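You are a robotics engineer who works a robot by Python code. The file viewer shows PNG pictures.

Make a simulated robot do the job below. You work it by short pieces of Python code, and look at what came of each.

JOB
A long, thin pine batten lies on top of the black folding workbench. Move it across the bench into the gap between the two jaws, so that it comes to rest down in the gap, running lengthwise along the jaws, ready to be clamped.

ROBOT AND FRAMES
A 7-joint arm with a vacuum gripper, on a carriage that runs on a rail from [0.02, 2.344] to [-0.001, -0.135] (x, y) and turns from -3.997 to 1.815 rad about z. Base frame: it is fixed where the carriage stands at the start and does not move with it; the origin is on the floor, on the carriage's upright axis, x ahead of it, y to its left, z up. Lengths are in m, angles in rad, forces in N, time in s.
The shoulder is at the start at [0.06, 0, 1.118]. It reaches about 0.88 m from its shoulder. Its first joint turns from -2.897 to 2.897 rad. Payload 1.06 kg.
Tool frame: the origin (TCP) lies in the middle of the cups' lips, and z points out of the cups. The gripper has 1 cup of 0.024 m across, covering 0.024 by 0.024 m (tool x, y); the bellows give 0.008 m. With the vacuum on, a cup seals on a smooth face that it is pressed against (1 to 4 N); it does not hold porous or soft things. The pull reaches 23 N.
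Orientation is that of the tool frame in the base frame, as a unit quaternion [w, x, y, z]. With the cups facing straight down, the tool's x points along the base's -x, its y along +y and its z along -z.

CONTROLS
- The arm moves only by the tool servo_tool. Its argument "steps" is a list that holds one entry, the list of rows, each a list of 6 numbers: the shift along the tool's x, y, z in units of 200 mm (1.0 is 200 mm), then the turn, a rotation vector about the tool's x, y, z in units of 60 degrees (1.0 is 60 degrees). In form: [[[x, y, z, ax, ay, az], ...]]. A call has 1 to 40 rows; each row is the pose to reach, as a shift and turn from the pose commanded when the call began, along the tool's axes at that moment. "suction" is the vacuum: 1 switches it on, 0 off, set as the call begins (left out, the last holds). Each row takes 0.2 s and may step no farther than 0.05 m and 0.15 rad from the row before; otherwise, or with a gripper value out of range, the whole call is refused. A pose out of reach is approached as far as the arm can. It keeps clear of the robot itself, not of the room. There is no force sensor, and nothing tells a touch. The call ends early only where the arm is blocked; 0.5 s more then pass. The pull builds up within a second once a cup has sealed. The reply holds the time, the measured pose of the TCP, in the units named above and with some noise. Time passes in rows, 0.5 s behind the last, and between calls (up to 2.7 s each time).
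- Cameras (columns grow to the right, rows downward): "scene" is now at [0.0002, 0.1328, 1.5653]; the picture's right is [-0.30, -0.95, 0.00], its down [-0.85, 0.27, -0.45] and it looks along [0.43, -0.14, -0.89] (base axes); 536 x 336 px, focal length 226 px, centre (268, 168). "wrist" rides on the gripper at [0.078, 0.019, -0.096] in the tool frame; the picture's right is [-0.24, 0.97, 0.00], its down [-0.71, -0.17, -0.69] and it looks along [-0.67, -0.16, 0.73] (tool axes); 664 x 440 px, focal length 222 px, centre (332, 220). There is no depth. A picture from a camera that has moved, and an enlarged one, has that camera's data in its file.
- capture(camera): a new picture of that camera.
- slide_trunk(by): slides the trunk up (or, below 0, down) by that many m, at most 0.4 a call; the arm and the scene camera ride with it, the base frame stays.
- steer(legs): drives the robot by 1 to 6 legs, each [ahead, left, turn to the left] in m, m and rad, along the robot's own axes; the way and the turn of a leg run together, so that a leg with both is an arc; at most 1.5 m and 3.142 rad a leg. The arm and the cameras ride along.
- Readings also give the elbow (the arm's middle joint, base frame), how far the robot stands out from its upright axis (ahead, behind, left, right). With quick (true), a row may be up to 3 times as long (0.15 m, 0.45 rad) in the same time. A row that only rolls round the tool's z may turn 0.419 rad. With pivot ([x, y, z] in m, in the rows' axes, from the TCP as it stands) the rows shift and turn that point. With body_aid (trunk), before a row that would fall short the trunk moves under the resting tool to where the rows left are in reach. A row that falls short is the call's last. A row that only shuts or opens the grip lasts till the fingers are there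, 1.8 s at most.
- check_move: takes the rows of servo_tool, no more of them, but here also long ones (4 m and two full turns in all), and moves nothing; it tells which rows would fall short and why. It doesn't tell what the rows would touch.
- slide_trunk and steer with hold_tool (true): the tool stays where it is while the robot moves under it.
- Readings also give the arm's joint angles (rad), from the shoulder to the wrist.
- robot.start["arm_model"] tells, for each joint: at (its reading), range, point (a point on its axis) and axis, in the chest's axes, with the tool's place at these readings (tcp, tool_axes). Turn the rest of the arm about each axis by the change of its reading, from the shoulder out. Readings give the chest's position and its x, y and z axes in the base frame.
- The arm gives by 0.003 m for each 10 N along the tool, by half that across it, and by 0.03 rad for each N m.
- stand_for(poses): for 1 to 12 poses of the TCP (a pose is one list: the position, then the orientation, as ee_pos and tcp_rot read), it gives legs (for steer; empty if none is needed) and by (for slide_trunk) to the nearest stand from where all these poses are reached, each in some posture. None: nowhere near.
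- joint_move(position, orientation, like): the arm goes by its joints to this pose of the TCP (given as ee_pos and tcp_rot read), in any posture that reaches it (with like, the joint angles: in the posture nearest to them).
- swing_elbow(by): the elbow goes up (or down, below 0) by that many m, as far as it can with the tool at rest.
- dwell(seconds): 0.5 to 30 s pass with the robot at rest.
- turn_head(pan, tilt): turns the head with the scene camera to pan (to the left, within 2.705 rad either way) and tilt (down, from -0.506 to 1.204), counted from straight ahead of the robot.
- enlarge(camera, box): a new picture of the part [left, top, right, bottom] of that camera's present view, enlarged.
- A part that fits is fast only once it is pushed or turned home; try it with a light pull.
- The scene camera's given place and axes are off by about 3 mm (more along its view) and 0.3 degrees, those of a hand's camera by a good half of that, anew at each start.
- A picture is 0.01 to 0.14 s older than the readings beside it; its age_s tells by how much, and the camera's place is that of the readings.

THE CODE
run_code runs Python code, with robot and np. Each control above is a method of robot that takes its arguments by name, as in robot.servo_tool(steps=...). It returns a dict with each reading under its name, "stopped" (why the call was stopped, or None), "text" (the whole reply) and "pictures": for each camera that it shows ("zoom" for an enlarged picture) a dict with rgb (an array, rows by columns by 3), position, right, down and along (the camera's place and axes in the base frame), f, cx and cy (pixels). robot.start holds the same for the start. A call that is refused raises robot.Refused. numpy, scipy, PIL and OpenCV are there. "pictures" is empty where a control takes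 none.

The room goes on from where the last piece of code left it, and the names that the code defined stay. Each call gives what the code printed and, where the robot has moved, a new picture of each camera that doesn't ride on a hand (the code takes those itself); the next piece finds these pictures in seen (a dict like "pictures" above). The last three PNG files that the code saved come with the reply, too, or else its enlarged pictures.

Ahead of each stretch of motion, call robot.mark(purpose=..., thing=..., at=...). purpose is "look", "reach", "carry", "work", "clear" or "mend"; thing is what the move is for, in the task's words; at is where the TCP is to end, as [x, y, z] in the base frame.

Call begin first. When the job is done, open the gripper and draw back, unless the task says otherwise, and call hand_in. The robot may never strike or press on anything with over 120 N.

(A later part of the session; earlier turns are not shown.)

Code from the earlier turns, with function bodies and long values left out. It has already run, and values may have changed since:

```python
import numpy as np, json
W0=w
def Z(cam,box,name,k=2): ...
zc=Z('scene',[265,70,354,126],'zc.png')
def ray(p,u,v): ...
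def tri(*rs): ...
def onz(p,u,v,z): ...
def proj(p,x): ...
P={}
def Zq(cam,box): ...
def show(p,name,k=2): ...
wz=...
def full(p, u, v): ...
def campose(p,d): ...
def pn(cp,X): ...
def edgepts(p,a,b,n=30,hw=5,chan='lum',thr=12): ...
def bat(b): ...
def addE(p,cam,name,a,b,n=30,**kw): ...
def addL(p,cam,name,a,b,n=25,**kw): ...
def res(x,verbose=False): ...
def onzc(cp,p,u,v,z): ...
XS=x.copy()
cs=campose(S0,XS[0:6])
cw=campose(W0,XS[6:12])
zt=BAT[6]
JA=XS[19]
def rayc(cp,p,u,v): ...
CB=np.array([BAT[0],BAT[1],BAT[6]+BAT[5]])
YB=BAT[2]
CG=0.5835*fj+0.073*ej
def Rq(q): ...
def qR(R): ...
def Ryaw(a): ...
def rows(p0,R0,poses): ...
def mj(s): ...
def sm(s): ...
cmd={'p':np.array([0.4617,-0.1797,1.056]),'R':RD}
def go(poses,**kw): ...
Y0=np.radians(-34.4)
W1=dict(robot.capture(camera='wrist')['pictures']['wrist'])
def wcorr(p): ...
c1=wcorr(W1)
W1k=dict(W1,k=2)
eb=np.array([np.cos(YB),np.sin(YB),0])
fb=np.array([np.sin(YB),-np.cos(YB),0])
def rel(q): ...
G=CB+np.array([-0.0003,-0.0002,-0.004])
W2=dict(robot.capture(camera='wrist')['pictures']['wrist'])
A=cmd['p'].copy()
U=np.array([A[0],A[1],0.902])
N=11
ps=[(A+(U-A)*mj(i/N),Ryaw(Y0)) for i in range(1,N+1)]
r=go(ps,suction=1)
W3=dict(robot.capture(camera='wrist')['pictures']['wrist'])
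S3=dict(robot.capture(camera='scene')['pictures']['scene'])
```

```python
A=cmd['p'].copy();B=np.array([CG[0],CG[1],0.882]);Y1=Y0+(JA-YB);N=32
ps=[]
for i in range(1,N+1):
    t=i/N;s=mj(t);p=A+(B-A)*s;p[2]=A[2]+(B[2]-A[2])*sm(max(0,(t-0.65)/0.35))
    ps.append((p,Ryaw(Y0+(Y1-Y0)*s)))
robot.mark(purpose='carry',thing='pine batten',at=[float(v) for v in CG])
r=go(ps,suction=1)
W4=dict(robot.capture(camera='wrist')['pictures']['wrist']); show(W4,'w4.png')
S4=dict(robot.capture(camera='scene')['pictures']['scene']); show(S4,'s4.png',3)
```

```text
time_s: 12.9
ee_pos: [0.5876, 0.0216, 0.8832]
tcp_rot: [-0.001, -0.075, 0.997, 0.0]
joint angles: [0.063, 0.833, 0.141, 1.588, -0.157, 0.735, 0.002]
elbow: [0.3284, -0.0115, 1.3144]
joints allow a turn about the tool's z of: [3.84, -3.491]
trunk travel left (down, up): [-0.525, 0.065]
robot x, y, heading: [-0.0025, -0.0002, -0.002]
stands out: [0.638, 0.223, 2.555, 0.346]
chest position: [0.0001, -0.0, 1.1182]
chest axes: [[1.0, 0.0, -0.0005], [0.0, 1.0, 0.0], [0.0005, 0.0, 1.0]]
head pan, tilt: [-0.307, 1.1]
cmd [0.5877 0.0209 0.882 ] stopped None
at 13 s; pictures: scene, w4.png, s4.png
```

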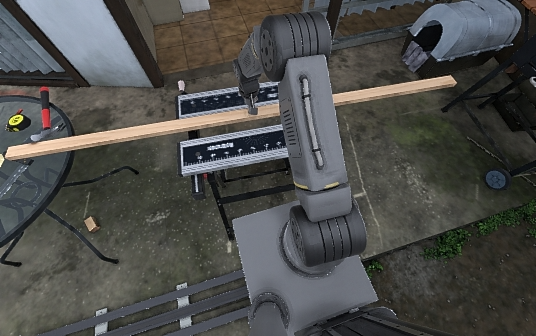

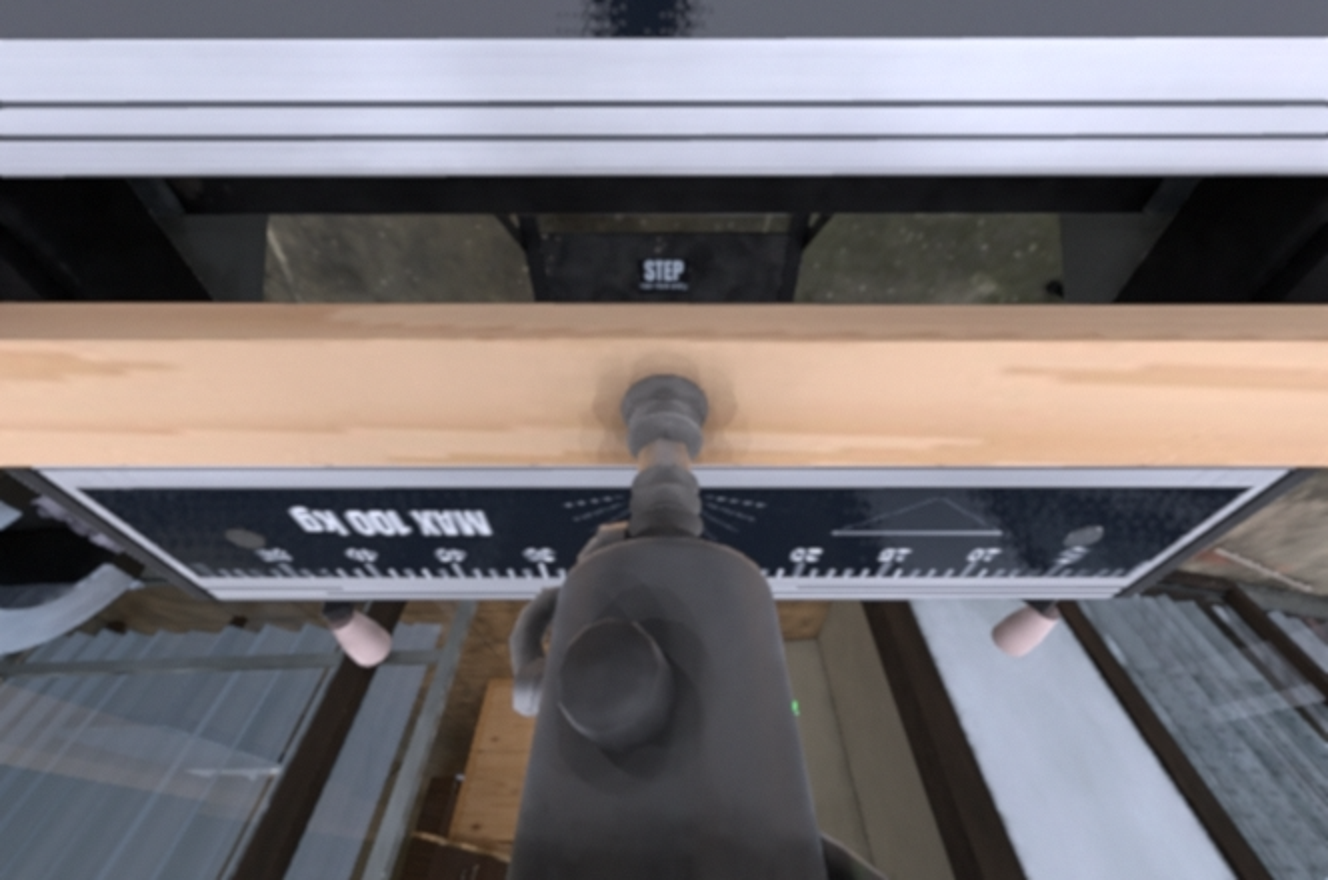

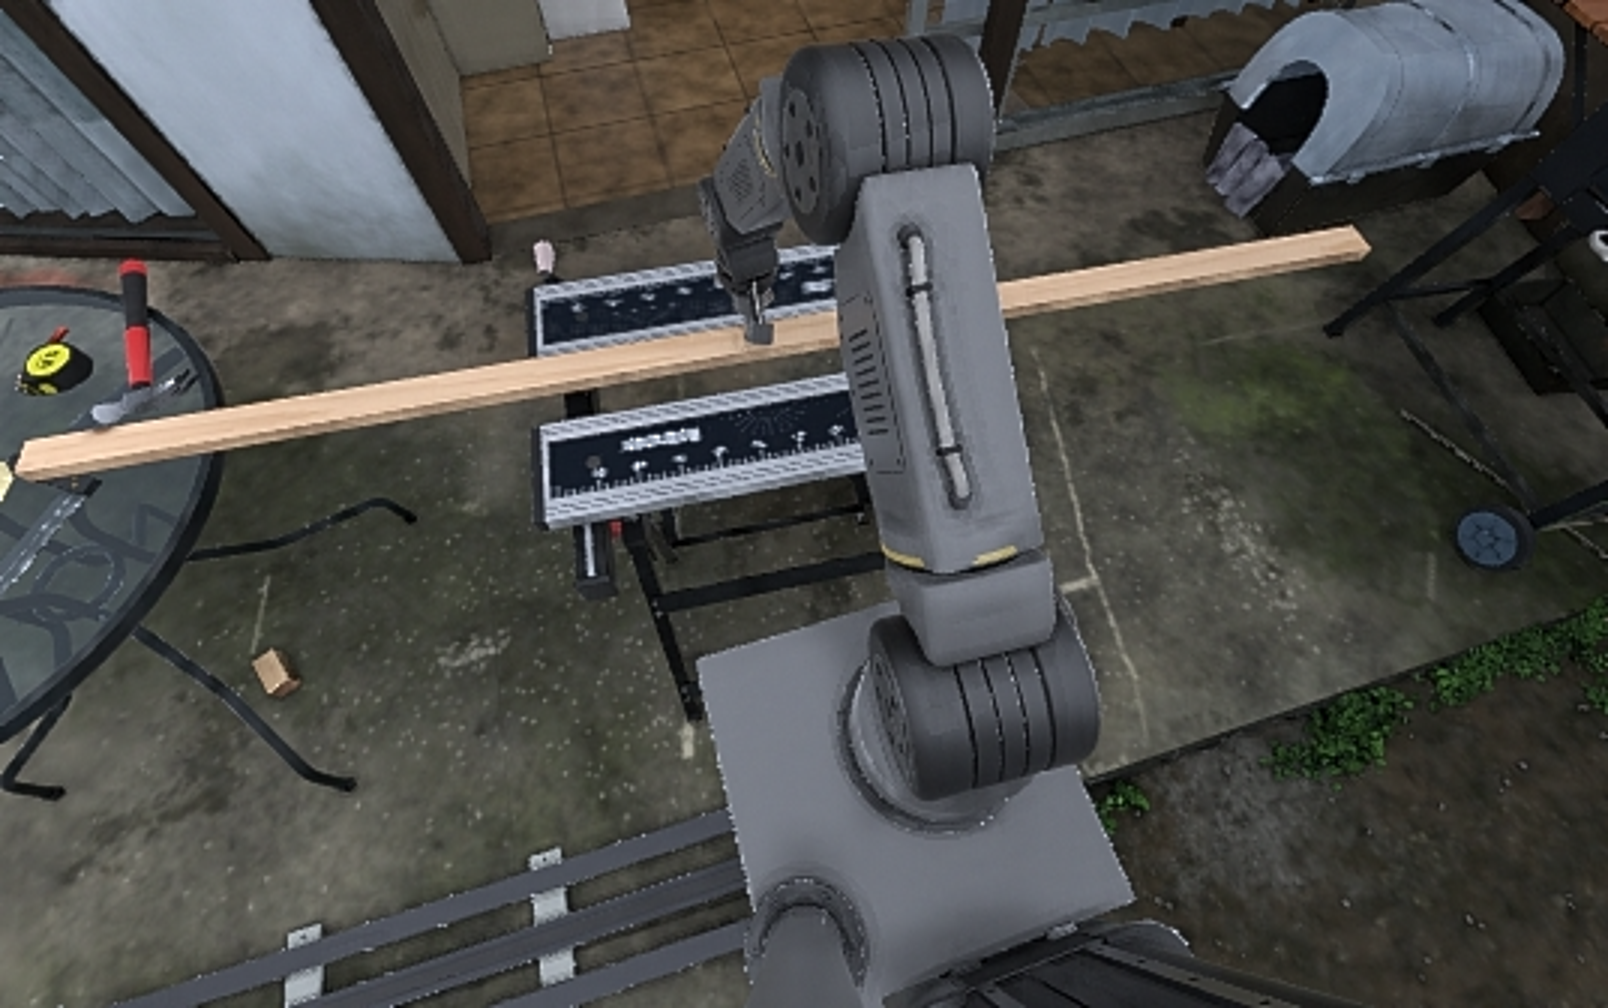

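```python
A=cmd['p'].copy();B=np.array([CG[0],CG[1],0.8355]);N=11
ps=[(A+(B-A)*mj(i/N),Ryaw(Y1)) for i in range(1,N+1)]
robot.mark(purpose='carry',thing='pine batten',at=[float(v) for v in CG])
r=go(ps,suction=1)
W5=dict(robot.capture(camera='wrist')['pictures']['wrist']); show(W5,'w5.png')
q5=Z('scene',[165,95,254,151],'q5.png')
```

```text
time_s: 15.2
ee_pos: [0.5864, 0.0219, 0.8418]
tcp_rot: [0.001, -0.074, 0.997, 0.0]
joint angles: [0.052, 0.918, 0.129, 1.567, -0.164, 0.667, 0.007]
elbow: [0.346, -0.0083, 1.2905]
joints allow a turn about the tool's z of: [3.84, -3.491]
trunk travel left (down, up): [-0.525, 0.065]
robot x, y, heading: [-0.0025, -0.0002, -0.002]
stands out: [0.638, 0.223, 2.555, 0.346]
chest position: [-0.0001, 0.0, 1.1173]
chest axes: [[1.0, 0.0, 0.0007], [0.0, 1.0, 0.0001], [-0.0007, -0.0001, 1.0]]
head pan, tilt: [-0.307, 1.1]
cmd [0.5877 0.0209 0.8355] stopped None
q5.png (336, 536, 3) 1353.1 619.0 438.0
at 15 s; pictures: scene, w5.png, q5.png
```

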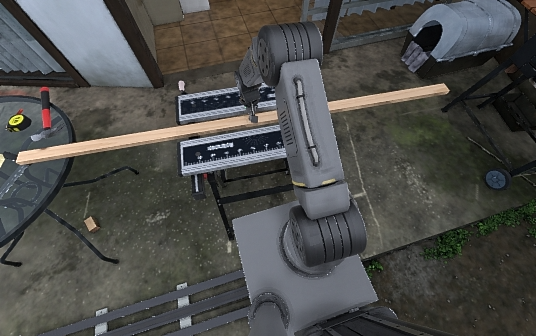

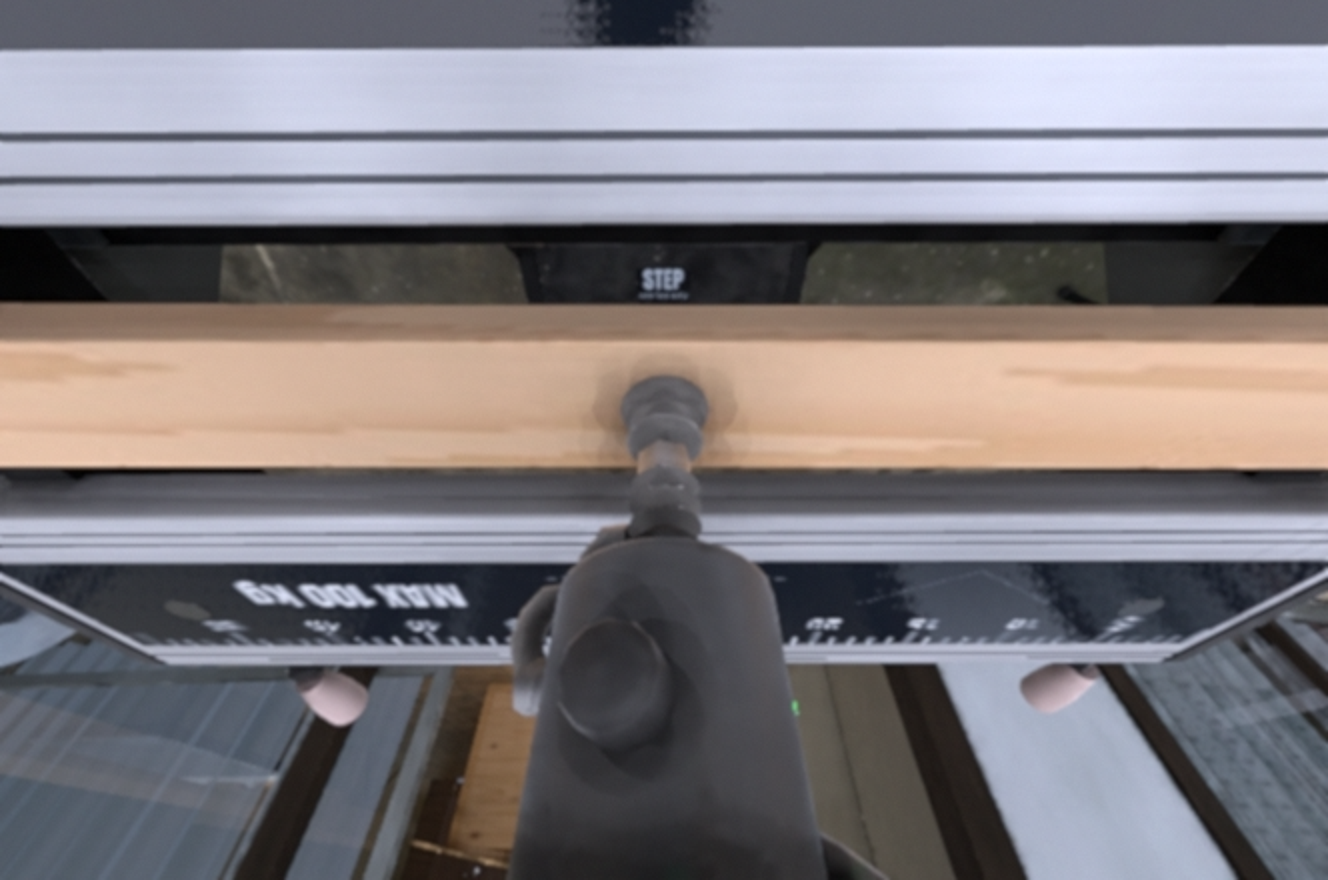

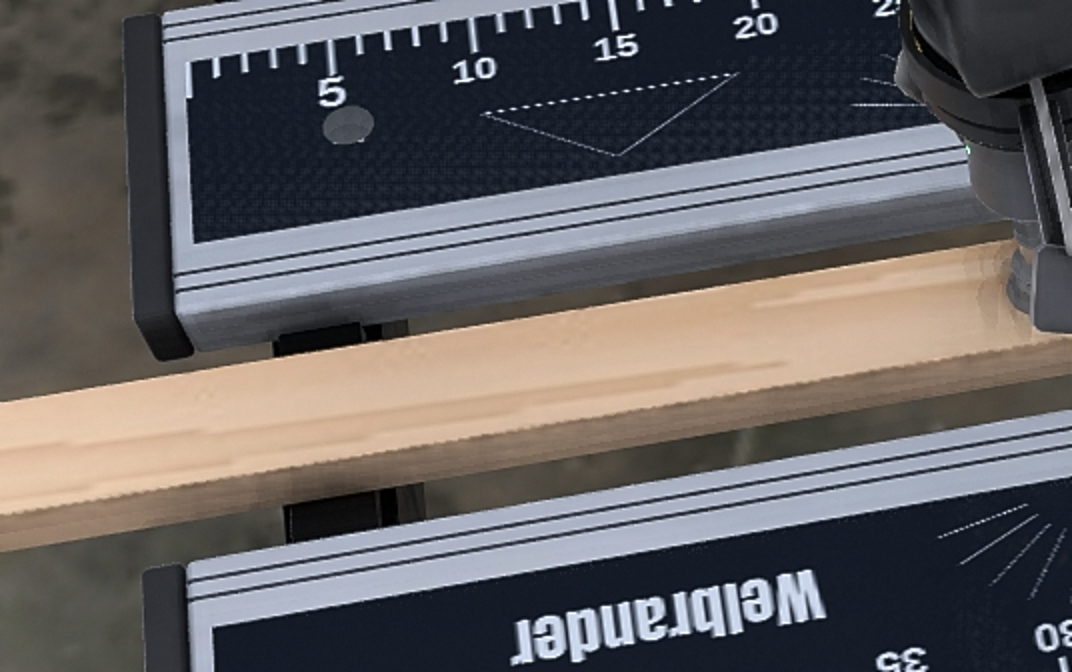

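```python
A=cmd['p'].copy();Hh=np.array([0.54,0.02,1.00])
robot.mark(purpose='clear',thing='pine batten',at=[float(v) for v in Hh])
ps=[(A+[0,0,dz],Ryaw(Y1)) for dz in (0.0005,0.0015,0.003,0.0045,0.006)]
A2=ps[-1][0];Cc=np.array([A2[0],A2[1],0.95]);N=9
for i in range(1,N+1):
    s=mj(i/N)*0.5+sm(i/N)*0.5; ps.append(((1-s)**2*A2+2*s*(1-s)*Cc+s*s*Hh,Ryaw(Y1)))
r=go(ps,suction=0)
W6=dict(robot.capture(camera='wrist')['pictures']['wrist']); show(W6,'w6.png')
S6=dict(robot.capture(camera='scene')['pictures']['scene']); show(S6,'s6.png',3)
q6=Z('scene',[165,95,254,151],'q6.png')
```

```text
time_s: 18.9
ee_pos: [0.54, 0.0195, 1.0002]
tcp_rot: [0.001, -0.074, 0.997, 0.0]
joint angles: [0.119, 0.501, 0.199, 1.775, -0.124, 0.876, -0.012]
elbow: [0.2495, -0.0149, 1.3901]
joints allow a turn about the tool's z of: [3.84, -3.665]
trunk travel left (down, up): [-0.525, 0.065]
robot x, y, heading: [-0.0025, -0.0002, -0.002]
stands out: [0.588, 0.223, 2.555, 0.346]
chest position: [0.0002, 0.0005, 1.1194]
chest axes: [[1.0, 0.0, 0.0], [0.0, 1.0, 0.0], [0.0, 0.0, 1.0]]
head pan, tilt: [-0.307, 1.1]
cmd [0.54 0.02 1.  ] stopped None
q6.png (336, 536, 3) 1353.1 619.0 438.0
at 19 s; pictures: scene, w6.png, s6.png, q6.png
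```

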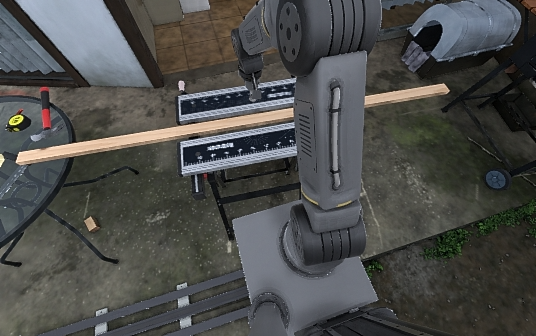

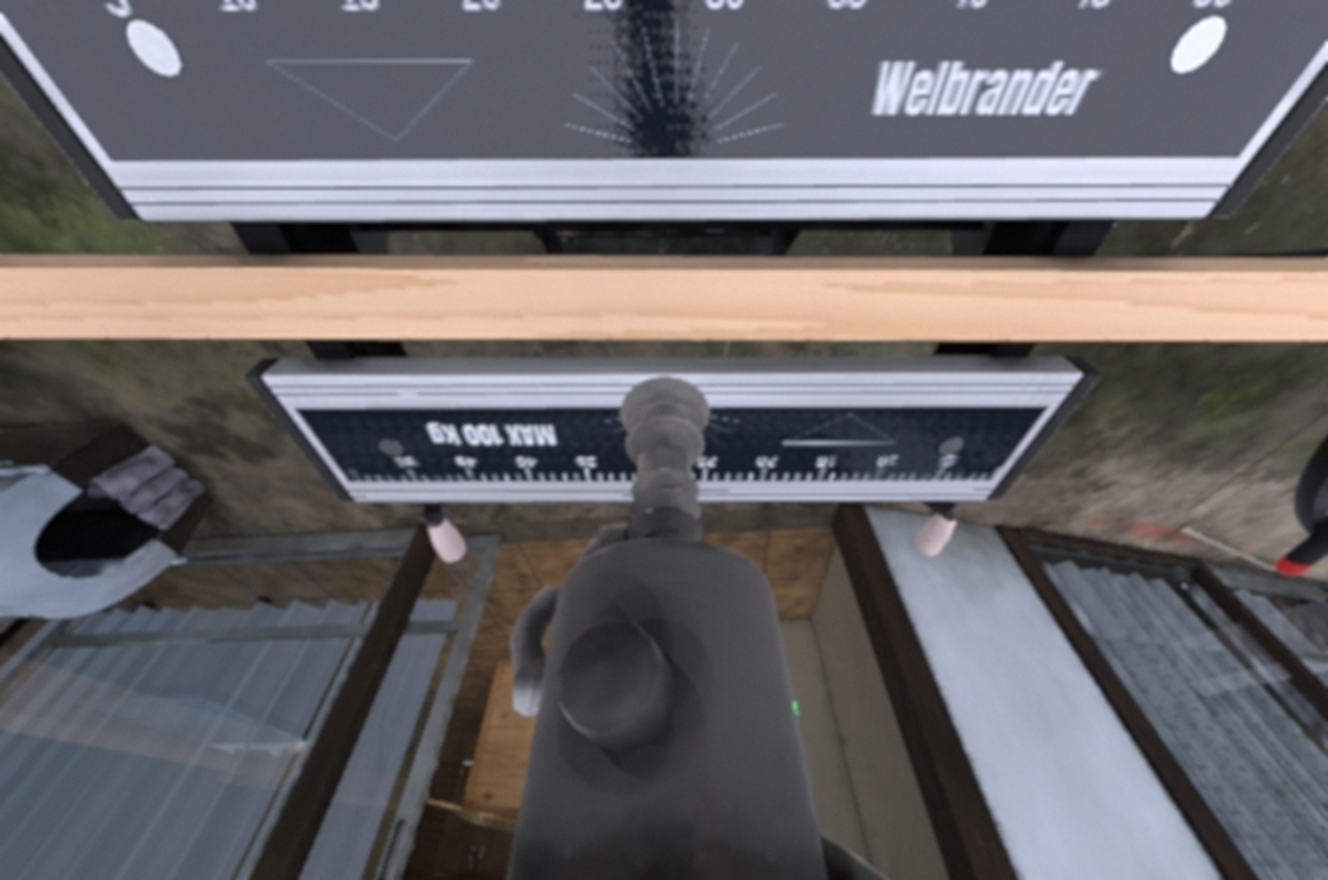

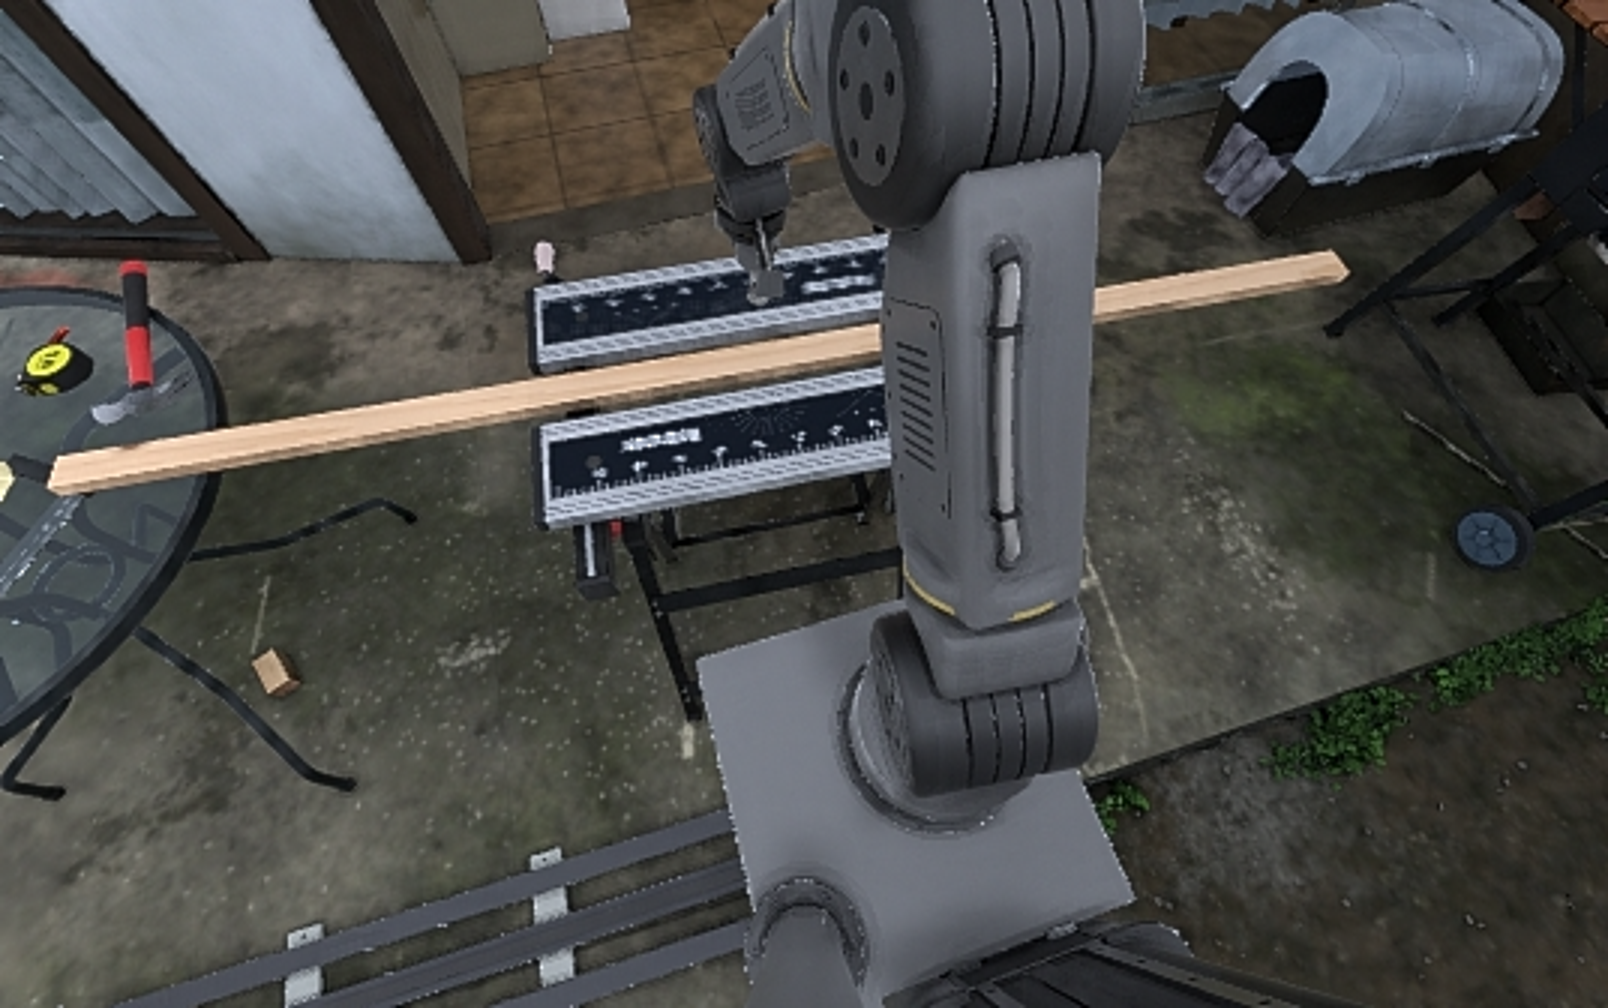

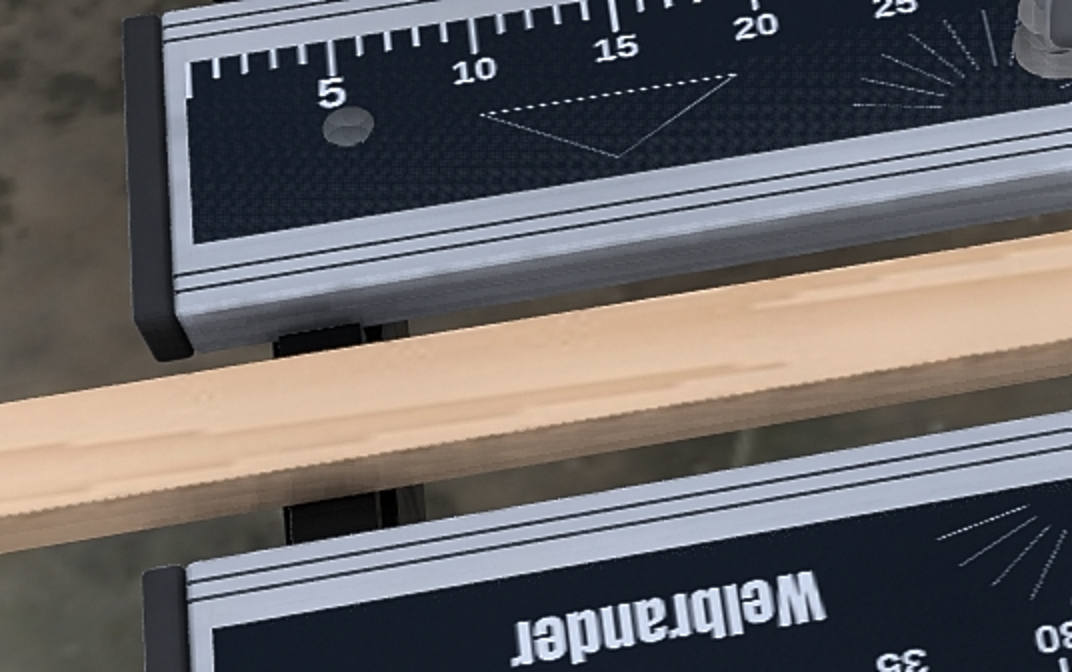

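Request:
hand_in()

```text
Handed in.
```

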